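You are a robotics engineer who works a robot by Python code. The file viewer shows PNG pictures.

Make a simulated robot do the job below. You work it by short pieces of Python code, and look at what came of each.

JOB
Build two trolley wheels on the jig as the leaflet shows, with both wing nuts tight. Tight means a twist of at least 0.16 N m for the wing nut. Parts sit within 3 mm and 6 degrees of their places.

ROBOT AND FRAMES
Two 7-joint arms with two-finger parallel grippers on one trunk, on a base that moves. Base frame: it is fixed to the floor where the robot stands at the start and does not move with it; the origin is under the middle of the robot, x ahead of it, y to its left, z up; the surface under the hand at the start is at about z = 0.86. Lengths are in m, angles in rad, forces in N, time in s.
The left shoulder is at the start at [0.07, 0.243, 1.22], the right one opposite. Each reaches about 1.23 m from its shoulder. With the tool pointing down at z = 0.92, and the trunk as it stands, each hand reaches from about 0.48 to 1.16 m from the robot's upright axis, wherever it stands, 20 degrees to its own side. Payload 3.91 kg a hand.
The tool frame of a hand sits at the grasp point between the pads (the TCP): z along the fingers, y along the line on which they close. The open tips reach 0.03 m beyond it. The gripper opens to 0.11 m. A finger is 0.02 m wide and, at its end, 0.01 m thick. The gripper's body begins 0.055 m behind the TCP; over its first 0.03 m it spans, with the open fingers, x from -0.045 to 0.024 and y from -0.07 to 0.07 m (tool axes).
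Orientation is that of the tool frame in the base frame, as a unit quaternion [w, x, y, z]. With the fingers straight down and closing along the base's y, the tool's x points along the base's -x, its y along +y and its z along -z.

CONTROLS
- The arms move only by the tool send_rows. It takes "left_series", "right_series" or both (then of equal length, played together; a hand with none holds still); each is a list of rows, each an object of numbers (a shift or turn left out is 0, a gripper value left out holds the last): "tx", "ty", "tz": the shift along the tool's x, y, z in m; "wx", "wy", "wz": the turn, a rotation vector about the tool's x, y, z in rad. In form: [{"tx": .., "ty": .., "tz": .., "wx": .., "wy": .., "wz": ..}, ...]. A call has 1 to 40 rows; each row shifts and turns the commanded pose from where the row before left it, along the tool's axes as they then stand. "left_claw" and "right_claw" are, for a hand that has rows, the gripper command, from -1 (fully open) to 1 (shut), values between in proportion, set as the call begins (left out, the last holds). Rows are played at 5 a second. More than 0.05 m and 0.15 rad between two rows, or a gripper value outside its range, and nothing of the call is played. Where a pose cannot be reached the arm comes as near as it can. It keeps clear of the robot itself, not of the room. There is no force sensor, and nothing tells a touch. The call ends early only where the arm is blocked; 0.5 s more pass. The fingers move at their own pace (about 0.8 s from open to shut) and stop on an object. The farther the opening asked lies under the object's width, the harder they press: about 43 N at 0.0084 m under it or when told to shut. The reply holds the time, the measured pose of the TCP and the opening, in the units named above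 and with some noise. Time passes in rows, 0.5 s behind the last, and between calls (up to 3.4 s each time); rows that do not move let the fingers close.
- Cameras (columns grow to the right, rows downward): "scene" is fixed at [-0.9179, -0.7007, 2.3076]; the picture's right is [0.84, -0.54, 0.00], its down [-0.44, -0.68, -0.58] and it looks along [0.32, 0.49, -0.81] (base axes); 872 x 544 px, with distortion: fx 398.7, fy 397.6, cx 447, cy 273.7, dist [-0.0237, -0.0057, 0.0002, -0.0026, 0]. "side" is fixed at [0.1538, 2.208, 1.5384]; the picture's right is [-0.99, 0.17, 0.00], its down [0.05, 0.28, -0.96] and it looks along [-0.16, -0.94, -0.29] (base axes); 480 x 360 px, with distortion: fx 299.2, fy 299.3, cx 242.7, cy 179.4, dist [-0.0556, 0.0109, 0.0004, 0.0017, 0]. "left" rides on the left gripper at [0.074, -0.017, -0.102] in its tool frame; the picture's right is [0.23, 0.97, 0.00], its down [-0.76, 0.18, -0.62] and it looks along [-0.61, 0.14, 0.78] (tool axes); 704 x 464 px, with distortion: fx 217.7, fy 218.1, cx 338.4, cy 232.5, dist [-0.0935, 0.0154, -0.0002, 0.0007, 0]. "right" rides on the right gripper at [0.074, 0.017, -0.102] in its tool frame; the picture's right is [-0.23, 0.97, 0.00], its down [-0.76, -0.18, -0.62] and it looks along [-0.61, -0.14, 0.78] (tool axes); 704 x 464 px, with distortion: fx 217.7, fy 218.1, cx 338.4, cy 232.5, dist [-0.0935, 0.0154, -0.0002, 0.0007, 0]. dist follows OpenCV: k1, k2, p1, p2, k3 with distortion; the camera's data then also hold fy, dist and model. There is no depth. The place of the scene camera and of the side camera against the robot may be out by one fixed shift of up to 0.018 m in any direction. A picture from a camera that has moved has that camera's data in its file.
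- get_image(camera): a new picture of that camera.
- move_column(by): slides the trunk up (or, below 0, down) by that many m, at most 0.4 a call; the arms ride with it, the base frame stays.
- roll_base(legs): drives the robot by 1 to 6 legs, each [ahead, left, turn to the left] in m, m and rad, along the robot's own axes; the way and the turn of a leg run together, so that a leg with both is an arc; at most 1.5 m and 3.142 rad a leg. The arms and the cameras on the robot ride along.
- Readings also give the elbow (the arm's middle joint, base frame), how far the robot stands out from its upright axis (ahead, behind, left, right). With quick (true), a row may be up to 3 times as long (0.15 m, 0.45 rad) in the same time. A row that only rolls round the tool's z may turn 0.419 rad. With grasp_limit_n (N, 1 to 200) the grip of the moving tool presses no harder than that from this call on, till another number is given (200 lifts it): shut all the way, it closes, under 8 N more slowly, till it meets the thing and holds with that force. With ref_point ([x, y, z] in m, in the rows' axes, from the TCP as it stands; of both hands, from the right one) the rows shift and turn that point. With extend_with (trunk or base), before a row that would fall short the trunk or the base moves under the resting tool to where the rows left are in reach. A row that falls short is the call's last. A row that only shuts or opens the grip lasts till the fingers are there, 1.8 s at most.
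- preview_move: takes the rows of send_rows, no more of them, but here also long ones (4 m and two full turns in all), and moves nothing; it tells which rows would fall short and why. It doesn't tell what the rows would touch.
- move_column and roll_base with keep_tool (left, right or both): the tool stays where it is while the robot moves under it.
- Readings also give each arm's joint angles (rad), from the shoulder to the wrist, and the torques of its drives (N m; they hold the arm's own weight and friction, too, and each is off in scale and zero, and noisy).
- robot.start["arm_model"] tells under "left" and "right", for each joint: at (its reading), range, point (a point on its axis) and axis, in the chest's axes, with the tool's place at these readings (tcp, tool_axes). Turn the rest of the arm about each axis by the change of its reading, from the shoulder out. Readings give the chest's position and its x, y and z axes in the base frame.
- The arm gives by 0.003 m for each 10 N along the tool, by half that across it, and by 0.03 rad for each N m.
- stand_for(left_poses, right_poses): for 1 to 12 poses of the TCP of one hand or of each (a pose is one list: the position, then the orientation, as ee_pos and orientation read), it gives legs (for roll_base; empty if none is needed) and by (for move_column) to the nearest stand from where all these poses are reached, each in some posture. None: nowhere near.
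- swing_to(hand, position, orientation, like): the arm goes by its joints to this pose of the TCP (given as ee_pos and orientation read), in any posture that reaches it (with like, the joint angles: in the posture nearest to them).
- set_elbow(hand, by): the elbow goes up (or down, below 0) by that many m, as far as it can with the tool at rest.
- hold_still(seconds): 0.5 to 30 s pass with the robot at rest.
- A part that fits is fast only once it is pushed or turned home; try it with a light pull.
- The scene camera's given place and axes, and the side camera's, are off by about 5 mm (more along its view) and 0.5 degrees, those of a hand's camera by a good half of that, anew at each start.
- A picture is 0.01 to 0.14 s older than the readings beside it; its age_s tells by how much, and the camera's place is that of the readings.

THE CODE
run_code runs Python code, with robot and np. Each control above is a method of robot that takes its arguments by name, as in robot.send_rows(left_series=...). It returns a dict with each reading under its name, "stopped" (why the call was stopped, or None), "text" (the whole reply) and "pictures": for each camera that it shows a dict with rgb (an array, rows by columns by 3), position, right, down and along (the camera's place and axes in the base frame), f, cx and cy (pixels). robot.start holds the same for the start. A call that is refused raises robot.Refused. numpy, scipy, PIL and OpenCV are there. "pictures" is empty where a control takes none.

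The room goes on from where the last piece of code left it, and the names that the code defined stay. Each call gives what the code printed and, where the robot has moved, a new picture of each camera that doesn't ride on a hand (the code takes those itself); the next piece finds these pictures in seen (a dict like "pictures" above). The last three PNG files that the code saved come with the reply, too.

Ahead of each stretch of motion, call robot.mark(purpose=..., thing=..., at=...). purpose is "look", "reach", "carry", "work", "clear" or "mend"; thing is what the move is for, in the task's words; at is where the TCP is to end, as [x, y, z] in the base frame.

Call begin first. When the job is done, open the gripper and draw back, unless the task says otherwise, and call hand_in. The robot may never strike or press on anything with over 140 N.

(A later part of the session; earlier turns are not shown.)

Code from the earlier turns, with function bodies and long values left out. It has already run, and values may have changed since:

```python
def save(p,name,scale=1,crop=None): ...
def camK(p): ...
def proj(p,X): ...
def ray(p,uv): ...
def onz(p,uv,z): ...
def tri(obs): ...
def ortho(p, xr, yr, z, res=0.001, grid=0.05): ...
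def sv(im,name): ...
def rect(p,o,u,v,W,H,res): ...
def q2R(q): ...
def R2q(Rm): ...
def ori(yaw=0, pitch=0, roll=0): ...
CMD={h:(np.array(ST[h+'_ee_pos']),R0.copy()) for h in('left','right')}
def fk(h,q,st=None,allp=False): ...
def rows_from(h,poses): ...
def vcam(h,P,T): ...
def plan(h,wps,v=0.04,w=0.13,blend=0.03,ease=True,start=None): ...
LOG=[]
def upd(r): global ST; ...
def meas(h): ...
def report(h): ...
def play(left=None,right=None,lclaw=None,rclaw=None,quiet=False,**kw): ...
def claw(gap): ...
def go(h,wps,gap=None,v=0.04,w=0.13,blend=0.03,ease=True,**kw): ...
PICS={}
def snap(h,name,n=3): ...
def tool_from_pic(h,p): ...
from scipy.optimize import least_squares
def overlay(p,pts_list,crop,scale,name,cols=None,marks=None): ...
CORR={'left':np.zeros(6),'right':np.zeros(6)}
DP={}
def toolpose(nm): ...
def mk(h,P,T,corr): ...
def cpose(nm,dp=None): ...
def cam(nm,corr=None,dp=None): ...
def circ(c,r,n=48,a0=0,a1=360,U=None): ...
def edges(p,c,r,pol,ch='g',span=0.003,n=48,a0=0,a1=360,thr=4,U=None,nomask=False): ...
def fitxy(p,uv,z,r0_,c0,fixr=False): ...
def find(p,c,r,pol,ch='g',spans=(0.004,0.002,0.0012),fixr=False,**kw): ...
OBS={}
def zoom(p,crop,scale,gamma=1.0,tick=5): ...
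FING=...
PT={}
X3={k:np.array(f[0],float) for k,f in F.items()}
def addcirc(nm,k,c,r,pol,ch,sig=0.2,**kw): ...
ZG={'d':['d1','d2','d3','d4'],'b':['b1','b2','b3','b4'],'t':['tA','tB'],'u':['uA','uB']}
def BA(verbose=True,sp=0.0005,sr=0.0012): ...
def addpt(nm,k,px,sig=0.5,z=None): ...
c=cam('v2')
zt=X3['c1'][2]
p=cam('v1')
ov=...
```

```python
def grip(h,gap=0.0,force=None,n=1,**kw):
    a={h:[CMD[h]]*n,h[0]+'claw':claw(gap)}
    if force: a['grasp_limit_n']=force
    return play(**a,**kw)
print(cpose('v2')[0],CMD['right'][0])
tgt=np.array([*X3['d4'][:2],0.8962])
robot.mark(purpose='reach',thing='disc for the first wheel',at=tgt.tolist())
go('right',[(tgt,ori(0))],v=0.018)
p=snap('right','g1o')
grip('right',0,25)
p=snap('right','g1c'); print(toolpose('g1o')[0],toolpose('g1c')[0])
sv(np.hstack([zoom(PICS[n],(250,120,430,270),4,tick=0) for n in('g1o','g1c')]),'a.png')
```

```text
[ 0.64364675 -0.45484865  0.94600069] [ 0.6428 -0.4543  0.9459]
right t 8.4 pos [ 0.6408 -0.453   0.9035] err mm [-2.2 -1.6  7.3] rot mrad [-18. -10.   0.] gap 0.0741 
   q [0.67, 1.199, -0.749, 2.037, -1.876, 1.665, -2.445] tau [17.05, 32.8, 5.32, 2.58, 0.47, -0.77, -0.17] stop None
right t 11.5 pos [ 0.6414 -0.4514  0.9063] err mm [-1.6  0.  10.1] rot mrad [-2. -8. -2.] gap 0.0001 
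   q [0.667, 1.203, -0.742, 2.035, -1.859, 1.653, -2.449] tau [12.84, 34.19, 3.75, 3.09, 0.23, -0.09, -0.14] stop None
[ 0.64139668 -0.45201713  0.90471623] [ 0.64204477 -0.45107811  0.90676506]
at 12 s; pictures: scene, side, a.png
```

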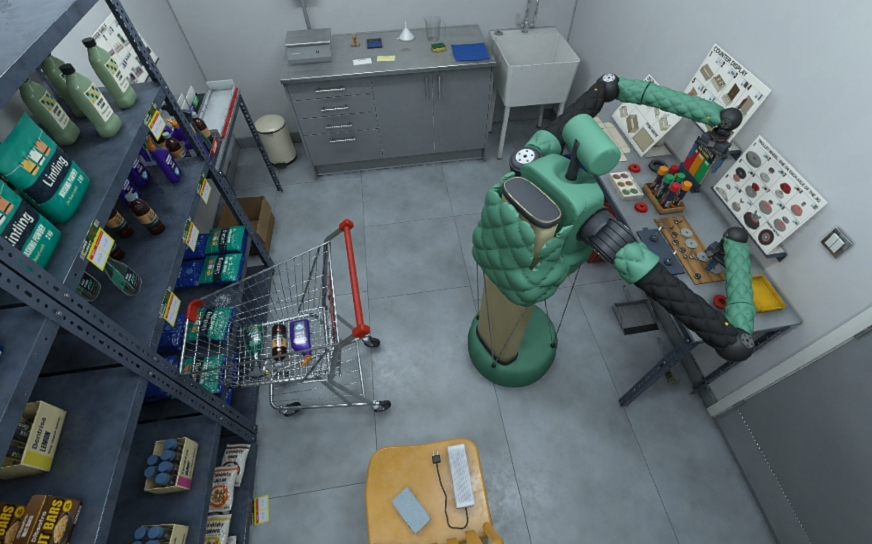

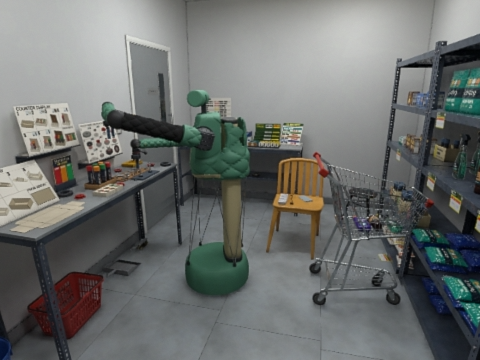

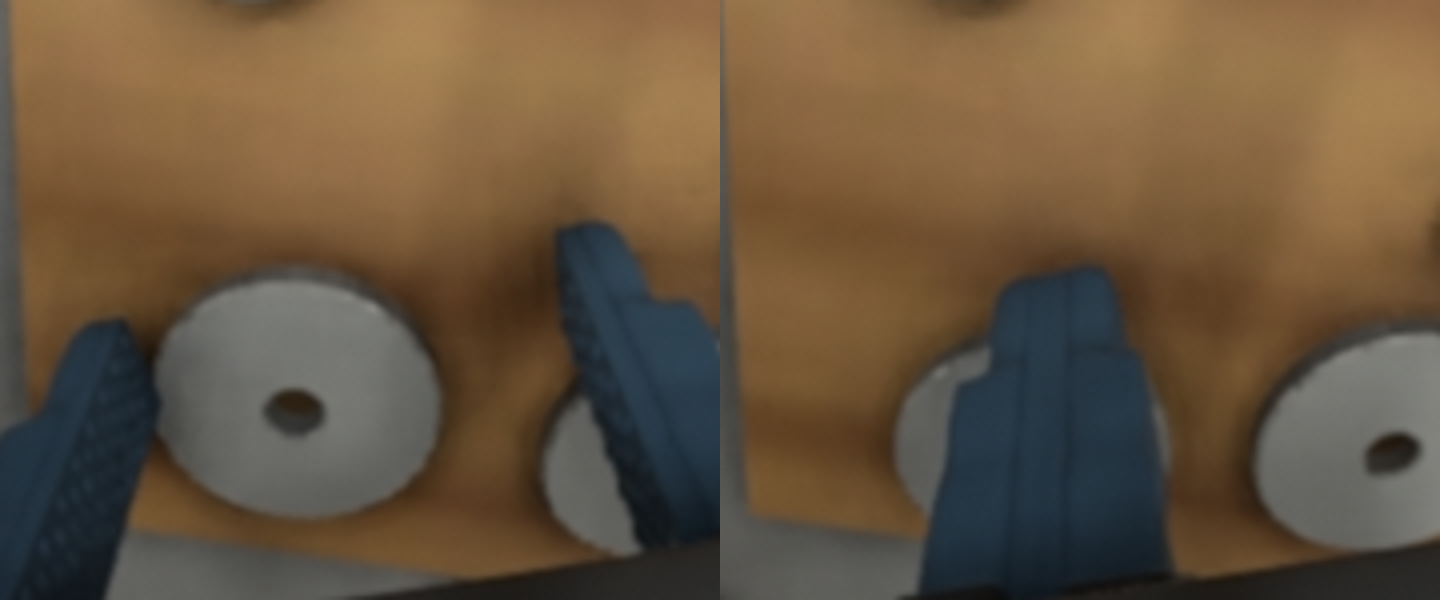

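```python
for n in('g1o','g1c'):
    p=cam(n); ov=[proj(p,circ(X3[k],0.028 if k[0]=='d' else 0.0148,36)) for k in('d1','d2','d3','d4','b1','b2','b3','b4')]+[proj(p,X3[k]) for k in('c1','c2','c3','n1','p1')]
    overlay(p,ov,(100,0,704,300),3,n+'.png',cols=[(0,255,0)]*20)
```

```text
at 12 s; pictures: g1o.png, g1c.png
```

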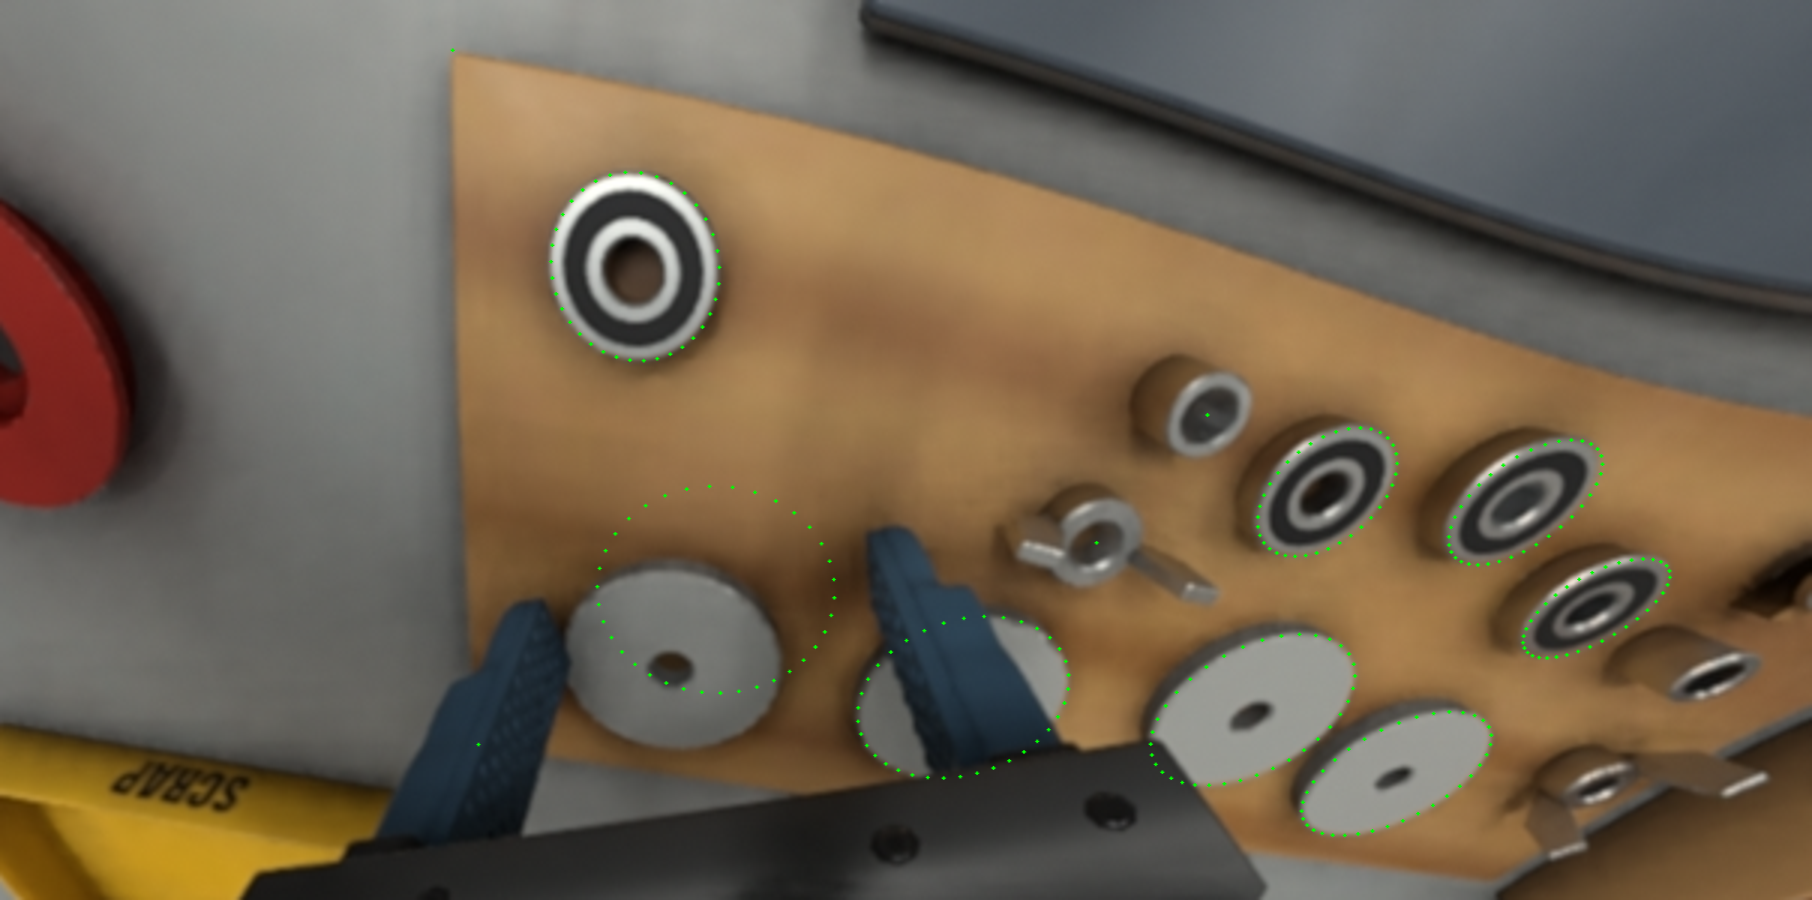

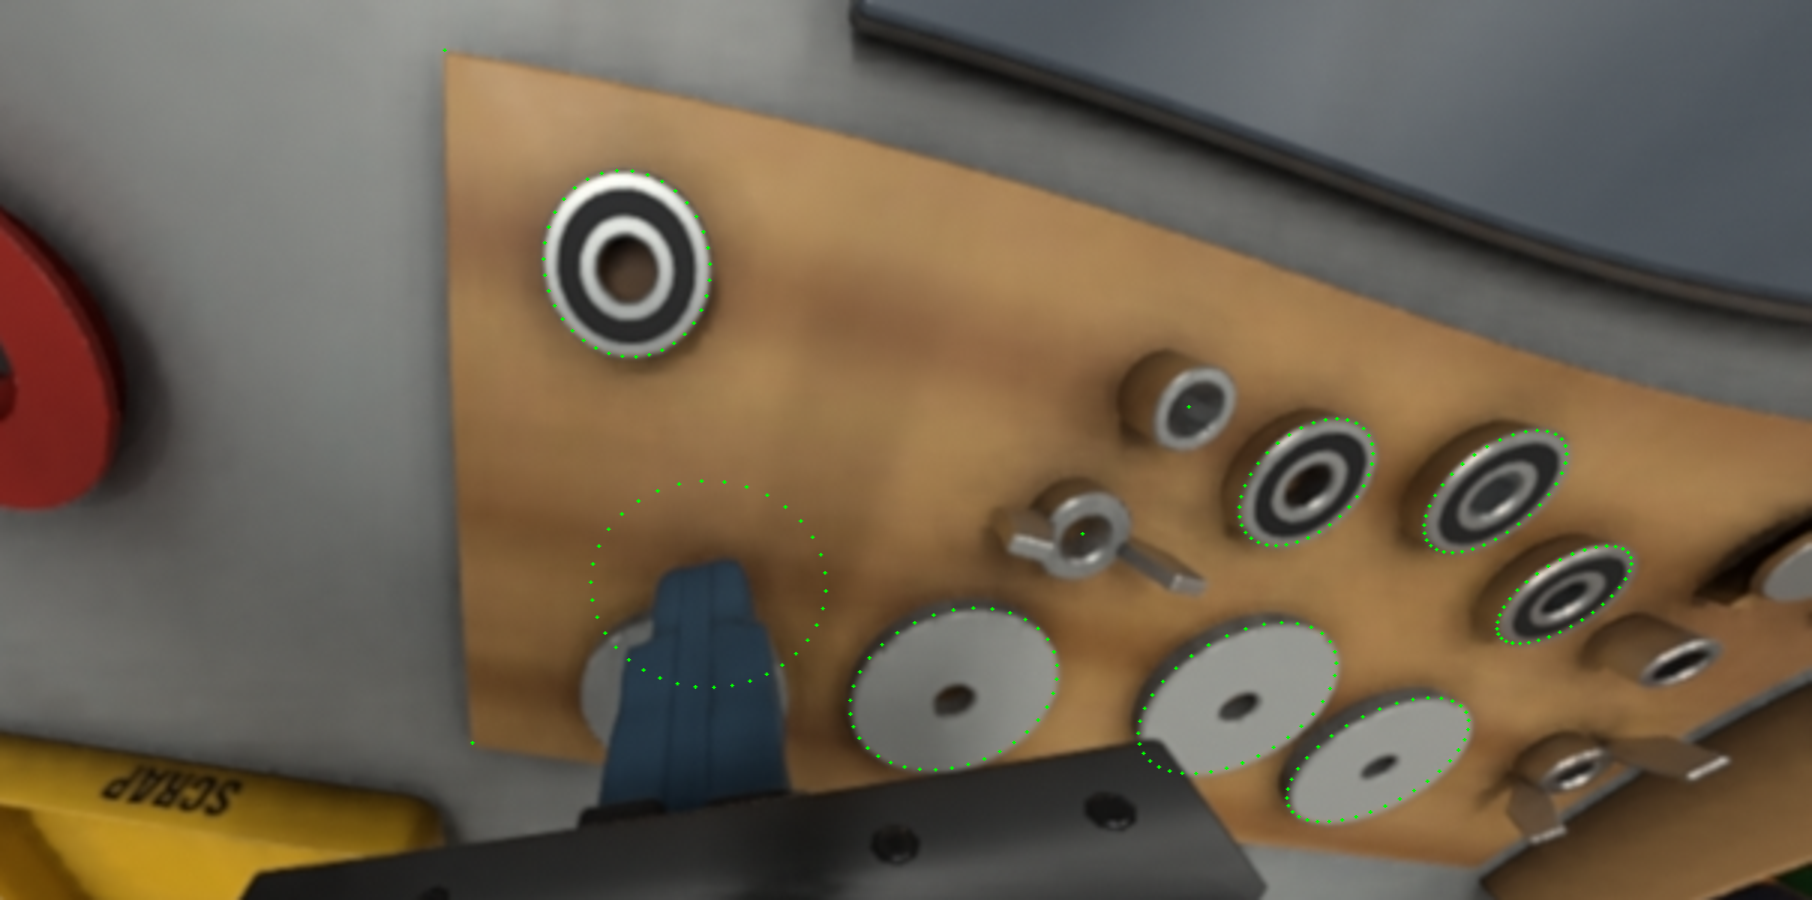

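```python
p=cam('g1o'); o=find(p,onz(p,(323.5,220),0.872),0.028,1,'b'); print(o['c'],o['r'],o['rms'],o['n'])
p=cam('g1c'); c0=onz(p,(328,230),0.872); print(c0)
o=find(p,c0,0.028,1,'b',spans=(0.006,0.003,0.002),fixr=True,n=120); print(o['c'],o['r'],o['rms'],o['n'])
overlay(p,[o['uv'],proj(p,circ(o['c'],0.028,36))],(250,150,430,270),6,'a.png');
print(proj(mk('right',np.zeros(3),np.eye(3),CORR['right']),[[0.0105,0,0.03]]))
```

```text
[ 0.66034875 -0.46679574  0.872     ] 0.028034321969105786 0.00022909697546574844 44
[ 0.67031777 -0.46402933  0.872     ]
[ 0.67457063 -0.46535095  0.872     ] 0.028 0.00016711652364693715 49
[[332.26859436 187.02530287]]
at 12 s; pictures: a.png
```

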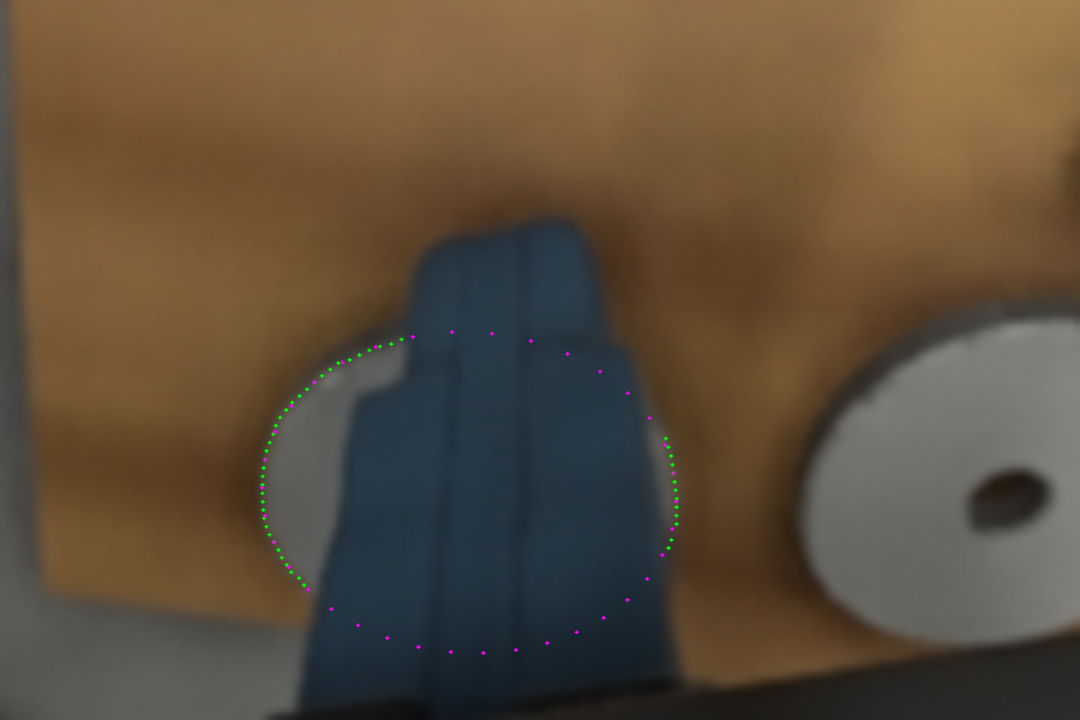

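```python
RAD={'d':0.028,'b':0.0148}
def autoadd(nm,ks,verbose=False):
    for k in ks:
        p=cam(nm); q=proj(p,X3[k])
        if not(10<q[0]<694 and 10<q[1]<250): continue
        o=find(p,X3[k],RAD[k[0]],1,'b',spans=(0.0025,0.002,0.0015))
        if o is None or o['n']<30 or o['rms']>0.0004 or abs(o['r']-RAD[k[0]])>0.0012: continue
        PT[nm,k]=(proj(p,o['c']),0.2 if o['n']>40 else 0.4); OBS[nm,k]=o['uv']
        if verbose: print(nm,k,np.round((o['c']-X3[k])*1e3,1),round(o['r'],4),round(o['rms']*1e3,2),o['n'])
for n in('g1o','g1c'): autoadd(n,['d1','d2','d3','b1','b2','b3','b4'],True)
BA()
def fit3(p,uv,c0,r,fixr=True):
    c_,v_=ray(p,uv)
    def f(x):
        nrm=np.array([x[3],x[4],1.]); t=((x[:3]-c_)@nrm)/(v_@nrm); X=c_+v_*t[:,None]
        return np.linalg.norm(X-x[:3],axis=1)-r
    s=least_squares(f,[*c0,0,0],x_scale=[1e-3]*3+[1e-2]*2,loss='soft_l1',f_scale=0.0002); return s.x,f(s.x).std()
p=cam('g1o'); o=find(p,[0.6603,-0.4668,0.872],0.028,1,'b',n=96); print(fit3(p,o['uv'],o['c'],0.028))
p=cam('g1c'); o=find(p,X3['d3'],0.028,1,'b',n=96); print(fit3(p,o['uv'],o['c'],0.028))
p=cam('g1c'); o=find(p,[0.6746,-0.4654,0.872],0.028,1,'b',n=120,fixr=True); print(fit3(p,o['uv'],o['c'],0.028))
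print(cpose('g1o')[0],cpose('g1c')[0])
sv(np.hstack([zoom(PICS[n],(260,165,400,265),6,0.7,tick=0) for n in('g1o','g1c')]),'a.png')
```

```text
g1o d2 [-0.  -0.5  0. ] 0.0283 0.19 39
g1o b1 [-1.3 -1.2  0. ] 0.0149 0.22 32
g1o b3 [-0.5 -0.6  0. ] 0.0149 0.37 48
g1o b4 [-0.1 -0.3  0. ] 0.0145 0.05 48
g1c d2 [1.2 0.8 0. ] 0.0285 0.22 37
g1c d3 [0.9 0.3 0. ] 0.0282 0.12 42
g1c b1 [-0.1  0.8  0. ] 0.015 0.18 30
g1c b3 [0.6 0.8 0. ] 0.015 0.35 45
g1c b4 [ 0.2 -0.   0. ] 0.0146 0.05 48
g1c dp [-0.1 -0.1 -0.6 -0.2  0.1  0. ] rms px 0.17 {}
g1o dp [ 0.1  0.2  0.4  0.6 -0.1 -0.7] rms px 0.19 {}
l0 dp [ 0.  -0.1 -0.1 -0.1 -0.1  0.3] rms px 0.17 {'w1': [-0.0, -0.7]}
r0 dp [ 0.3  0.1 -0.   0.1 -0.6  1. ] rms px 0.21 {'c1': [0.4, 0.6], 'c2': [0.6, 0.3]}
v1 dp [-0.6  0.5  0.4  0.4  0.3  0.6] rms px 0.23 {'c2': [-0.5, -0.1], 'w1': [0.6, 0.1], 'w2': [0.8, 0.4]}
v2 dp [ 0.2 -0.5 -0.1 -0.6 -0.1 -1.3] rms px 0.19 {'b1': [0.5, 0.6]}
right corr [  1.3    1.65   0.04   1.48  -3.83 -11.57] finger res [[-0.4, -0.3], [0.6, 1.2], [0.1, -0.5], [-0.2, 0.4], [0.1, -0.3], [0.8, 0.9], [-0.5, -0.7]]
left corr [-3.87  0.88  6.23  0.26 -3.58 -1.11] finger res [[0.4, -0.8], [-0.1, 1.1], [0.3, -0.8], [-1.2, 0.9]]
sd corr [0.33 0.29 0.36 1.49 1.9  1.97 0.49 0.42 0.42 2.03 2.57 2.25]
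b1 [ 0.6879 -0.2294  0.8738] [0.6 0.5 0.7]
b2 [ 0.6525 -0.2658  0.8741] [0.5 0.4 0.7]
b3 [ 0.6417 -0.3141  0.874 ] [0.5 0.4 0.7]
b4 [ 0.5736 -0.4504  0.874 ] [0.4 0.3 0.7]
c1 [ 0.5348 -0.4722  0.8635] [0.5 0.5 1.1]
c2 [ 0.6924 -0.103   0.8635] [0.9 1.  1.1]
c3 [ 0.6822 -0.535   0.8635] [1.  0.9 1.1]
d1 [ 0.748  -0.2537  0.8723] [0.7 0.5 0.7]
d2 [ 0.7093 -0.3113  0.8723] [0.6 0.4 0.7]
d3 [ 0.6879 -0.3937  0.8723] [0.5 0.3 0.7]
d4 [ 0.643  -0.4515  0.8722] [0.4 0.3 0.7]
n1 [ 0.6438 -0.3651  0.8745] [0.6 0.5 1. ]
n2 [ 0.7653 -0.1817  0.8745] [0.9 0.8 1. ]
p1 [ 0.6169 -0.3489  0.8795] [0.5 0.5 0.9]
p2 [ 0.7134 -0.1915  0.8795] [0.8 0.8 0.9]
sB [ 0.4911 -0.3956  0.8653] [0.4 0.5 1.5]
tA [ 0.5778 -0.1941  0.9621] [0.8 1.6 1.6]
tB [ 0.5212 -0.3268  0.9621] [0.5 0.7 1.6]
uA [ 0.8124 -0.4415  0.8715] [0.8 0.8 0.8]
uB [ 0.5483 -0.5936  0.8715] [0.5 0.6 0.8]
w1 [ 0.6865 -0.172   0.8758] [0.8 0.8 0.8]
w2 [ 0.7025 -0.1349  0.8759] [0.8 0.8 0.9]
(array([ 0.66052037, -0.46680733,  0.87210003, -0.01516382, -0.01728004]), np.float64(0.00015502157676505526))
(array([ 0.6880422 , -0.39365801,  0.87210333, -0.00731612, -0.00155294]), np.float64(0.00010692910532209789))
(array([ 0.6739541 , -0.46529351,  0.87226049,  0.00719661, -0.01071882]), np.float64(0.00014233648878141642))
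[ 0.64150942 -0.45183257  0.90508996] [ 0.64193866 -0.45118549  0.90617079]
at 12 s; pictures: a.png
```

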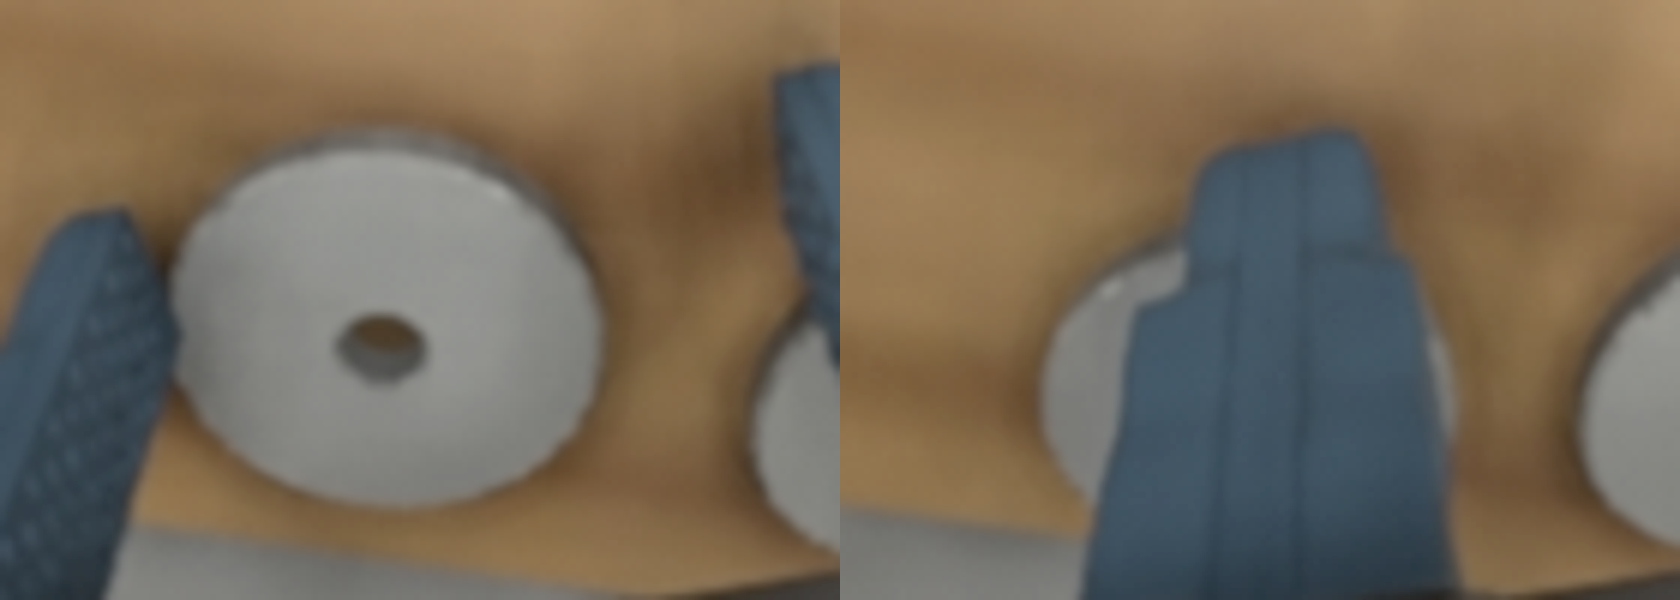

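```python
robot.mark(purpose='mend',thing='disc for the first wheel',at=[0.6743,-0.4653,0.918])
go('right',[((0.646,-0.453,0.918),ori(-2))],v=0.025)
go('right',[((0.6743,-0.4653,0.918),ori(-50))],gap=0.072,w=0.14)
p=snap('right','g2'); print(toolpose('g2')[0])
autoadd('g2',['d1','d2','d3','b1','b2','b3','b4'],True)
p=cam('g2'); o=find(p,[0.6743,-0.4653,0.8722],0.028,1,'b',spans=(0.006,0.003,0.002)); print(o['c'],o['r'],o['rms'],o['n'])
overlay(p,[o['uv']],(0,0,704,300),2,'a.png');
```

```text
right t 12.2 pos [ 0.6435 -0.4533  0.9174] err mm [-2.5 -0.3 -0.6] rot mrad [ 4.  -2.1  2.9] gap 0.0001 
   q [0.682, 1.206, -0.731, 2.039, -1.836, 1.674, -2.417] tau [28.06, 40.76, 12.08, 6.04, -0.02, -0.03, -0.13] stop None
right t 14.0 pos [ 0.6716 -0.4652  0.9185] err mm [-2.7  0.1  0.5] rot mrad [ 1.8 -0.8 -2.8] gap 0.0718 
   q [0.677, 1.154, -0.688, 1.967, -1.866, 1.719, -1.627] tau [30.53, 38.19, 12.0, 7.07, 0.01, -0.11, -0.03] stop None
[ 0.67141001 -0.46477776  0.9184427 ]
g2 d3 [-1.1 -0.9  0. ] 0.0279 0.11 44
g2 b4 [-1.2 -0.9  0. ] 0.0146 0.09 48
[ 0.67274231 -0.46635499  0.8722    ] 0.027912964740096684 0.00013163985412591747 43
at 14 s; pictures: scene, side, a.png
```

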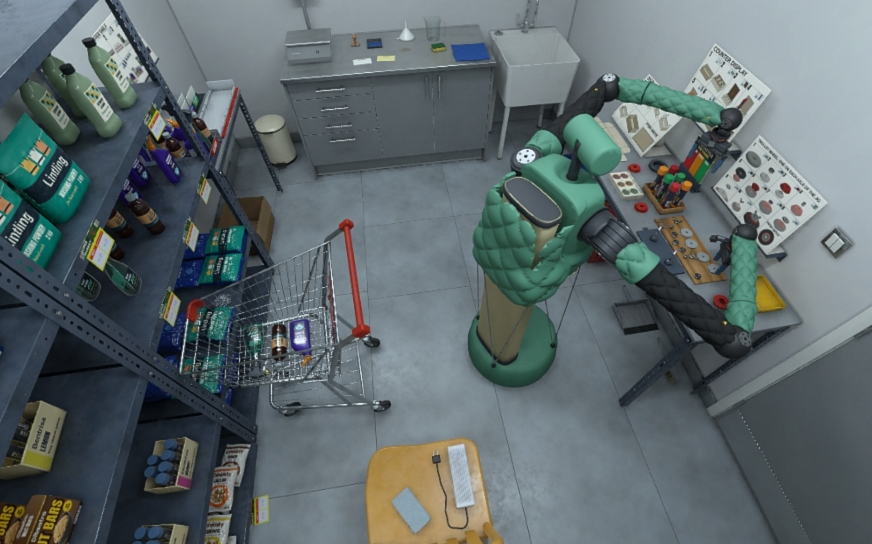

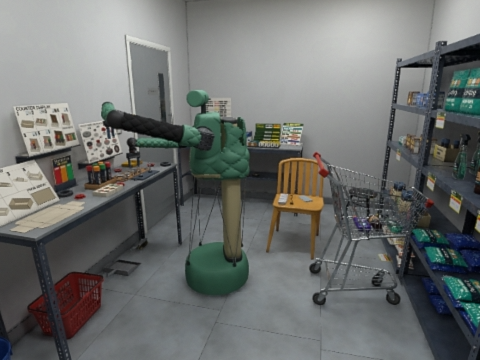

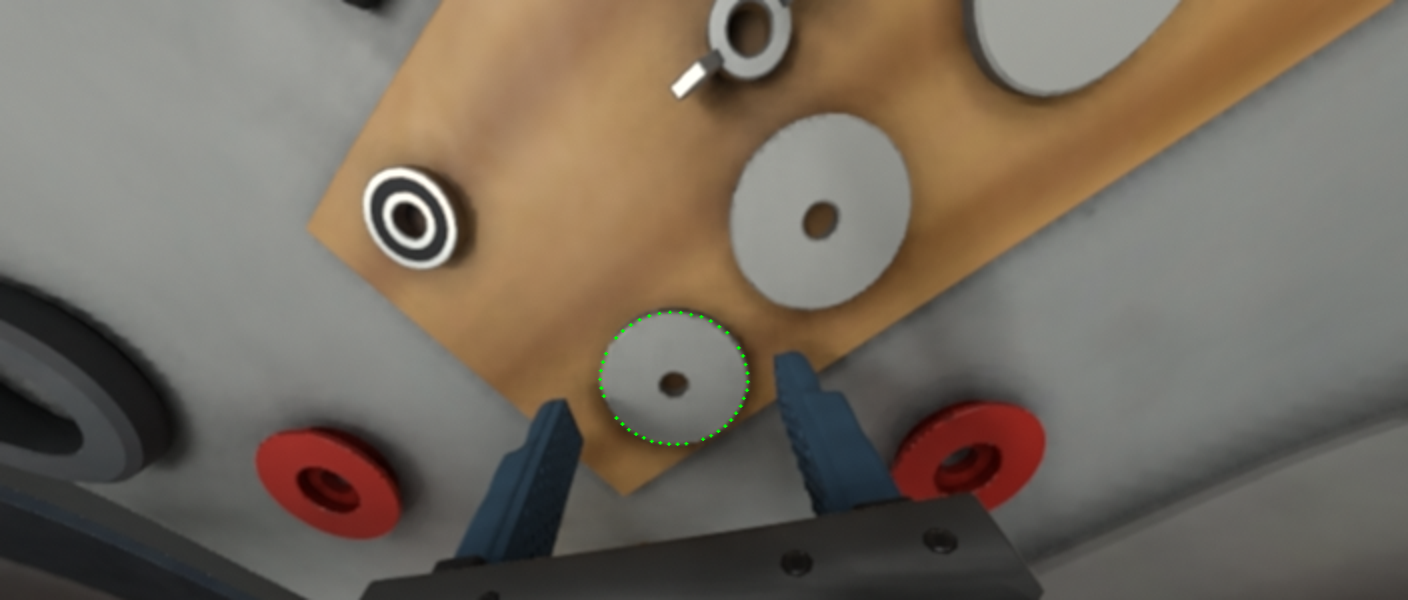

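```python
for r in LOG: print(r['t'],r['robot x, y, heading'],r['chest position'],r['chest axes'][2],r['left_ee_pos'])
p=cam('g2')
addpt('g2','c1',(153.5,115),0.7); addpt('g2','c3',(313,247.5),0.7); addpt('g2','n1',(375,13),0.7)
o=addcirc('g2','d4b',[0.6727,-0.4663,0.8722],0.028,1,'b'); ZG['d'].append('d4b')
o=addcirc('g1c','d4b',[0.6743,-0.4653,0.8722],0.028,1,'b',sig=0.5,fixr=True,n=120)
BA(); print(cpose('g2')[0])
```

```text
3.3 [0.0, 0.0042, -0.004] [0.0101, -0.0049, 1.2183] [0.0089, -0.0039, 1.0] [0.7558, -0.1373, 1.2327]
5.6 [0.0, 0.0042, -0.004] [0.0107, -0.0048, 1.2192] [0.0091, -0.0039, 1.0] [0.7561, -0.1372, 1.2326]
7.1 [0.0, 0.0042, -0.004] [0.011, -0.005, 1.2192] [0.0093, -0.0041, 0.9999] [0.7559, -0.1374, 1.2327]
8.4 [0.0, 0.0042, -0.004] [0.0092, -0.0037, 1.2204] [0.0073, -0.0028, 1.0] [0.7539, -0.1382, 1.2321]
11.5 [0.0, 0.0042, -0.004] [0.0093, -0.0036, 1.2201] [0.0074, -0.0028, 1.0] [0.7544, -0.1382, 1.2322]
12.2 [0.0, 0.0042, -0.004] [0.0114, -0.0052, 1.219] [0.0095, -0.0043, 0.9999] [0.7573, -0.1389, 1.2312]
14.0 [0.0, 0.0042, -0.004] [0.011, -0.0048, 1.2193] [0.0093, -0.004, 0.9999] [0.7559, -0.1394, 1.2314]
g1c dp [-0.3 -0.2 -0.5 -0.1  0.1 -0. ] rms px 0.17 {}
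g1o dp [-0.1  0.1  0.5  0.6 -0.1 -0.7] rms px 0.19 {}
g2 dp [ 0.7  0.6 -0.1  0.1 -0.2 -0.3] rms px 0.24 {'c1': [-0.2, -0.7]}
l0 dp [ 0.  -0.2 -0.1 -0.2 -0.1  0.2] rms px 0.18 {'w1': [-0.0, -0.7]}
r0 dp [ 0.3  0.1 -0.1 -0.  -0.5  1.1] rms px 0.19 {'c1': [0.2, 0.6], 'c2': [0.6, 0.3]}
v1 dp [-0.7  0.3  0.4  0.3  0.4  0.6] rms px 0.25 {'c2': [-0.6, -0.2], 'w1': [0.6, 0.1], 'w2': [0.8, 0.4]}
v2 dp [ 0.1 -0.6 -0.  -0.6 -0.1 -1.1] rms px 0.20 {'b1': [0.5, 0.7]}
right corr [  1.36   1.7   -0.1    1.35  -3.55 -11.17] finger res [[-0.3, -0.2], [0.6, 1.2], [-0.0, -0.5], [-0.3, 0.4], [0.1, -0.2], [0.8, 1.0], [-0.5, -0.6]]
left corr [-3.93  1.03  6.17  1.05 -2.91 -0.52] finger res [[0.4, -0.8], [-0.0, 1.1], [0.4, -0.8], [-1.2, 0.9]]
sd corr [0.32 0.28 0.36 1.41 1.8  1.93 0.48 0.41 0.42 2.   2.51 2.2 ]
b1 [ 0.6875 -0.2297  0.8742] [0.6 0.5 0.6]
b2 [ 0.6522 -0.2661  0.8745] [0.5 0.4 0.6]
b3 [ 0.6414 -0.3143  0.8744] [0.4 0.4 0.6]
b4 [ 0.5733 -0.4504  0.8744] [0.3 0.3 0.6]
c1 [ 0.5345 -0.4725  0.8633] [0.4 0.5 0.8]
c2 [ 0.6923 -0.1031  0.8634] [0.9 0.9 0.9]
c3 [ 0.6823 -0.535   0.8634] [0.7 0.8 0.9]
d1 [ 0.7475 -0.254   0.8727] [0.6 0.5 0.6]
d2 [ 0.7089 -0.3116  0.8727] [0.5 0.4 0.6]
d3 [ 0.6874 -0.3939  0.8727] [0.5 0.3 0.6]
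d4 [ 0.6427 -0.4515  0.8727] [0.4 0.3 0.6]
d4b [ 0.6733 -0.4654  0.8727] [0.4 0.4 0.6]
n1 [ 0.6436 -0.3651  0.8748] [0.5 0.4 0.9]
n2 [ 0.7649 -0.182   0.8748] [0.9 0.8 0.9]
p1 [ 0.6166 -0.349   0.8798] [0.5 0.5 0.9]
p2 [ 0.7131 -0.1918  0.8798] [0.8 0.7 0.8]
sB [ 0.4909 -0.3956  0.8657] [0.4 0.5 1.5]
tA [ 0.5776 -0.1944  0.9625] [0.8 1.6 1.6]
tB [ 0.521  -0.327   0.9625] [0.4 0.7 1.6]
uA [ 0.8119 -0.4418  0.8718] [0.7 0.8 0.8]
uB [ 0.548  -0.5935  0.8718] [0.5 0.5 0.7]
w1 [ 0.6862 -0.1723  0.8762] [0.8 0.7 0.8]
w2 [ 0.7022 -0.1352  0.8762] [0.8 0.8 0.8]
[ 0.67209221 -0.46421168  0.91832127]
at 14 s; pictures: none, as the robot has not moved
```

```python
def rebase(h,P): CMD[h]=(np.array(P,float),CMD[h][1])
rebase('right',cpose('g2')[0])
tgt=np.array([*X3['d4b'][:2],0.8992])
robot.mark(purpose='reach',thing='disc for the first wheel',at=tgt.tolist())
go('right',[(tgt,ori(-50))],v=0.012)
p=snap('right','g3'); print(toolpose('g3')[0])
autoadd('g3',['d3','b4','d4b'],True)
def locate(nm,sp=0.0008,sr=0.0012,verbose=True):
    ks=[k for n,k in PT if n==nm]
    def f(d):
        c=cam(nm,dp=d); 
        e=[(proj(c,X3[k])-PT[nm,k][0])/(PT[nm,k][1]*1.5) for k in ks]
        return np.concatenate(e+[d[:3]/sp,d[3:]/sr])
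    s=least_squares(f,np.zeros(6),x_scale=1e-3,loss='soft_l1',f_scale=2); DP[nm]=s.x
    if verbose: print(nm,'located by',ks,'dp',np.round(s.x*1e3,1),'->',np.round(cpose(nm)[0],4))
    return cpose(nm)
locate('g3'); save(p,'a.png',2,(0,0,704,300))
```

```text
right t 15.0 pos [ 0.6744 -0.4658  0.8991] err mm [ 1.1 -0.4 -0.1] rot mrad [-1.8  0.8 -1. ] gap 0.0718 
   q [0.66, 1.148, -0.7, 1.953, -1.887, 1.691, -1.637] tau [30.0, 40.3, 12.21, 7.22, -0.14, -0.17, -0.04] stop None
[ 0.67430853 -0.46643726  0.89999846]
g3 d3 [ 0.3 -1.1  0. ] 0.028 0.12 43
g3 b4 [-0.4 -1.4  0. ] 0.0146 0.08 47
g3 d4b [ 0.4 -1.4  0. ] 0.028 0.08 39
g3 located by ['d3', 'b4', 'd4b'] dp [-0.   1.  -0.8  0.  -0.1  0. ] -> [ 0.6743 -0.4654  0.8992]
at 15 s; pictures: scene, side, a.png
```

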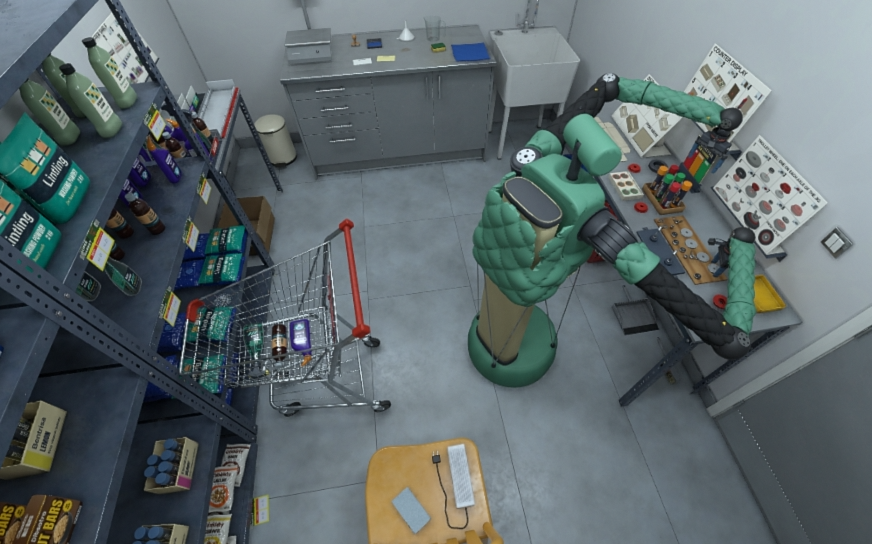

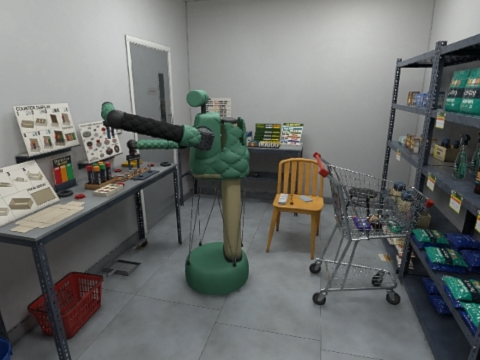

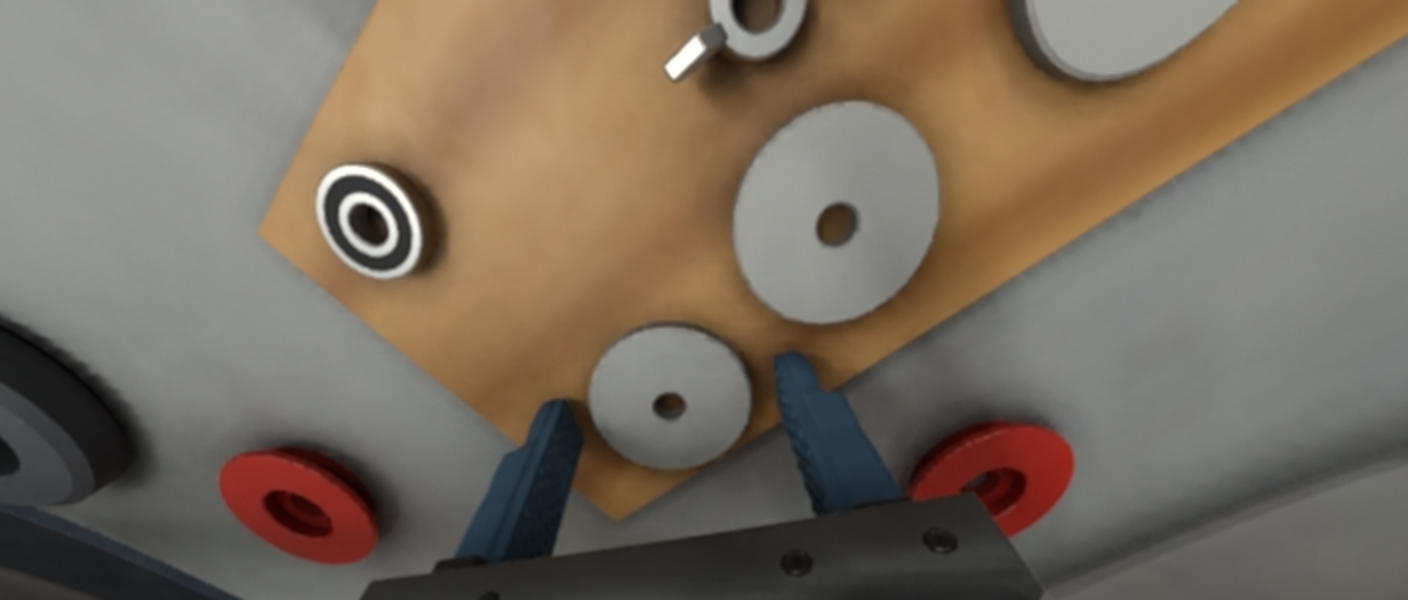

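```python
grip('right',0,25)
p=snap('right','g4')
def inhand(nm,z,r,pol=1,ch='b',free=True,c0=(0,0),**kw):
    """circle held in the hand, in tool axes (z along the fingers)"""
    h=PICS[nm]['hand']; c=mk(h,np.zeros(3),np.eye(3),CORR[h]); c['rgb']=PICS[nm]['rgb']
    o=find(c,[*c0,z],r,pol,ch,**{**dict(spans=(0.003,0.002,0.0012),n=72),**kw})
    if o is None: print('inhand: none'); return None
    o['f3']=fit3(c,o['uv'],o['c'],r); o['cam']=c
    print('in hand',np.round(o['c']*1e3,2),'r',round(o['r']*1e3,2),'rms',round(o['rms']*1e3,2),o['n'],'| free',np.round(o['f3'][0][:3]*1e3,2),'tilt deg',np.round(np.degrees(o['f3'][0][3:]),1))
    return o
o=inhand('g4',0.0265,0.028)
overlay(p,[o['uv']],(260,140,410,270),6,'a.png');
```

```text
right t 16.2 pos [ 0.6747 -0.4671  0.8982] err mm [ 1.4 -1.7 -1. ] rot mrad [ 3.5  2.8 -2.8] gap 0.0534 
   q [0.66, 1.148, -0.7, 1.95, -1.881, 1.691, -1.641] tau [29.87, 40.45, 12.74, 7.45, -0.12, -0.02, -0.08] stop None
in hand [-0.33 -0.49 26.5 ] r 28.09 rms 0.11 56 | free [-0.16 -0.44 26.25] tilt deg [-0.2  0. ]
at 16 s; pictures: scene, side, a.png
```

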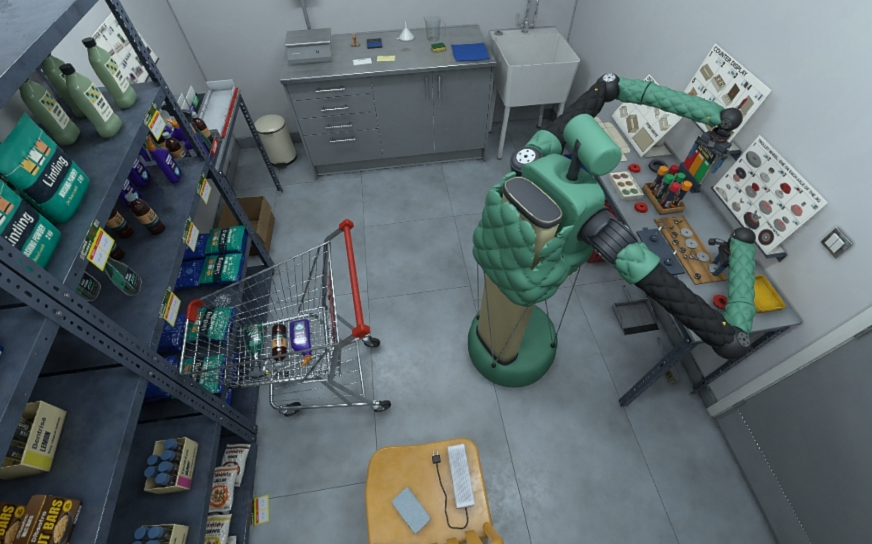

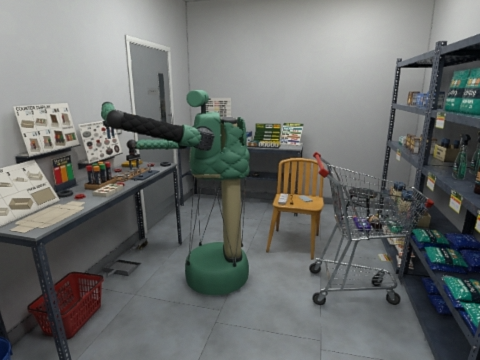

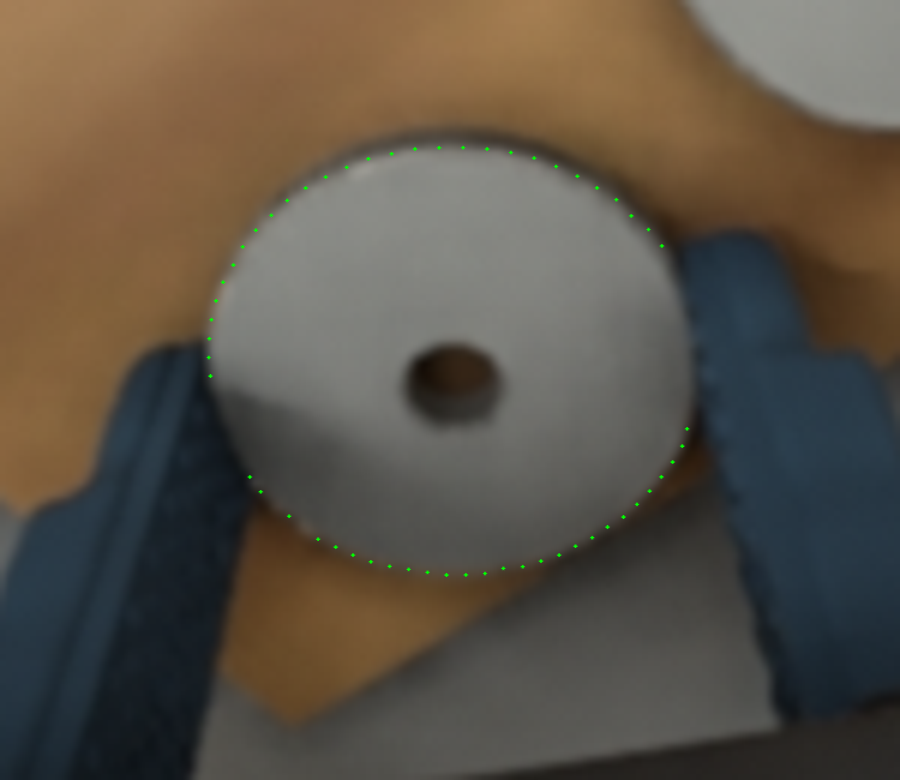

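```python
FING.append(('right',(-0.0002,0.0,0.0263),tuple(proj(o['cam'],o['f3'][0][:3]))))
robot.mark(purpose='carry',thing='disc onto the right axle',at=[0.521,-0.327,0.922])
P=CMD['right'][0]
go('right',[(P+[0,0,0.045],ori(-50)),((0.565,-0.362,1.006),ori(-30))],blend=0.035)
p=snap('right','c1')
o=inhand('c1',0.0263,0.028)
autoadd('c1',['d1','d2','d3','b1','b2','b3','b4'],True)
for k in('tA','tB','sB'):
    q=proj(cam('c1'),X3[k]); print(k,q)
    if 5<q[0]<699 and 5<q[1]<250:
        oo=addcirc('c1',k,X3[k],0.0041,1,'g',spans=(0.002,0.0015,0.001),n=32,sig=0.15); print(oo and (np.round((oo['c']-X3[k])*1e3,1),oo['r'],oo['n'],oo['rms']))
overlay(p,[v_ for (n_,k),v_ in OBS.items() if n_=='c1'],(0,0,704,300),2,'a.png');
```

```text
right t 18.1 pos [ 0.5673 -0.3647  1.0058] err mm [ 2.3 -2.7 -0.2] rot mrad [3.  3.3 3.6] gap 0.0534 
   q [0.794, 1.196, -0.723, 2.283, -1.707, 1.819, -1.665] tau [27.41, 31.86, 10.71, 4.17, -0.02, -0.17, -0.03] stop None
in hand [-0.31 -0.45 26.3 ] r 28.12 rms 0.49 48 | free [-1.39 -0.96 28.79] tilt deg [-2.9 -0.2]
c1 d1 [0.3 0.1 0. ] 0.028 0.19 42
c1 d2 [0.1 0.4 0. ] 0.0278 0.26 44
c1 b2 [ 0.1 -0.3  0. ] 0.0152 0.26 44
c1 b3 [0.2 0.3 0. ] 0.0152 0.2 44
tA [595.82711317   6.21534195]
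(array([ 0.7, -0.1,  0. ]), np.float64(0.0039814619502031145), 13, 8.271545666876613e-05)
tB [329.59733937 101.77897466]
(array([0.7, 0.3, 0. ]), np.float64(0.004047104200038834), 32, 2.747206807084099e-05)
sB [264.50695963 116.85420806]
(array([0.6, 1.2, 0. ]), np.float64(0.0040456127611210035), 32, 6.617768065211505e-05)
at 18 s; pictures: scene, side, a.png
```

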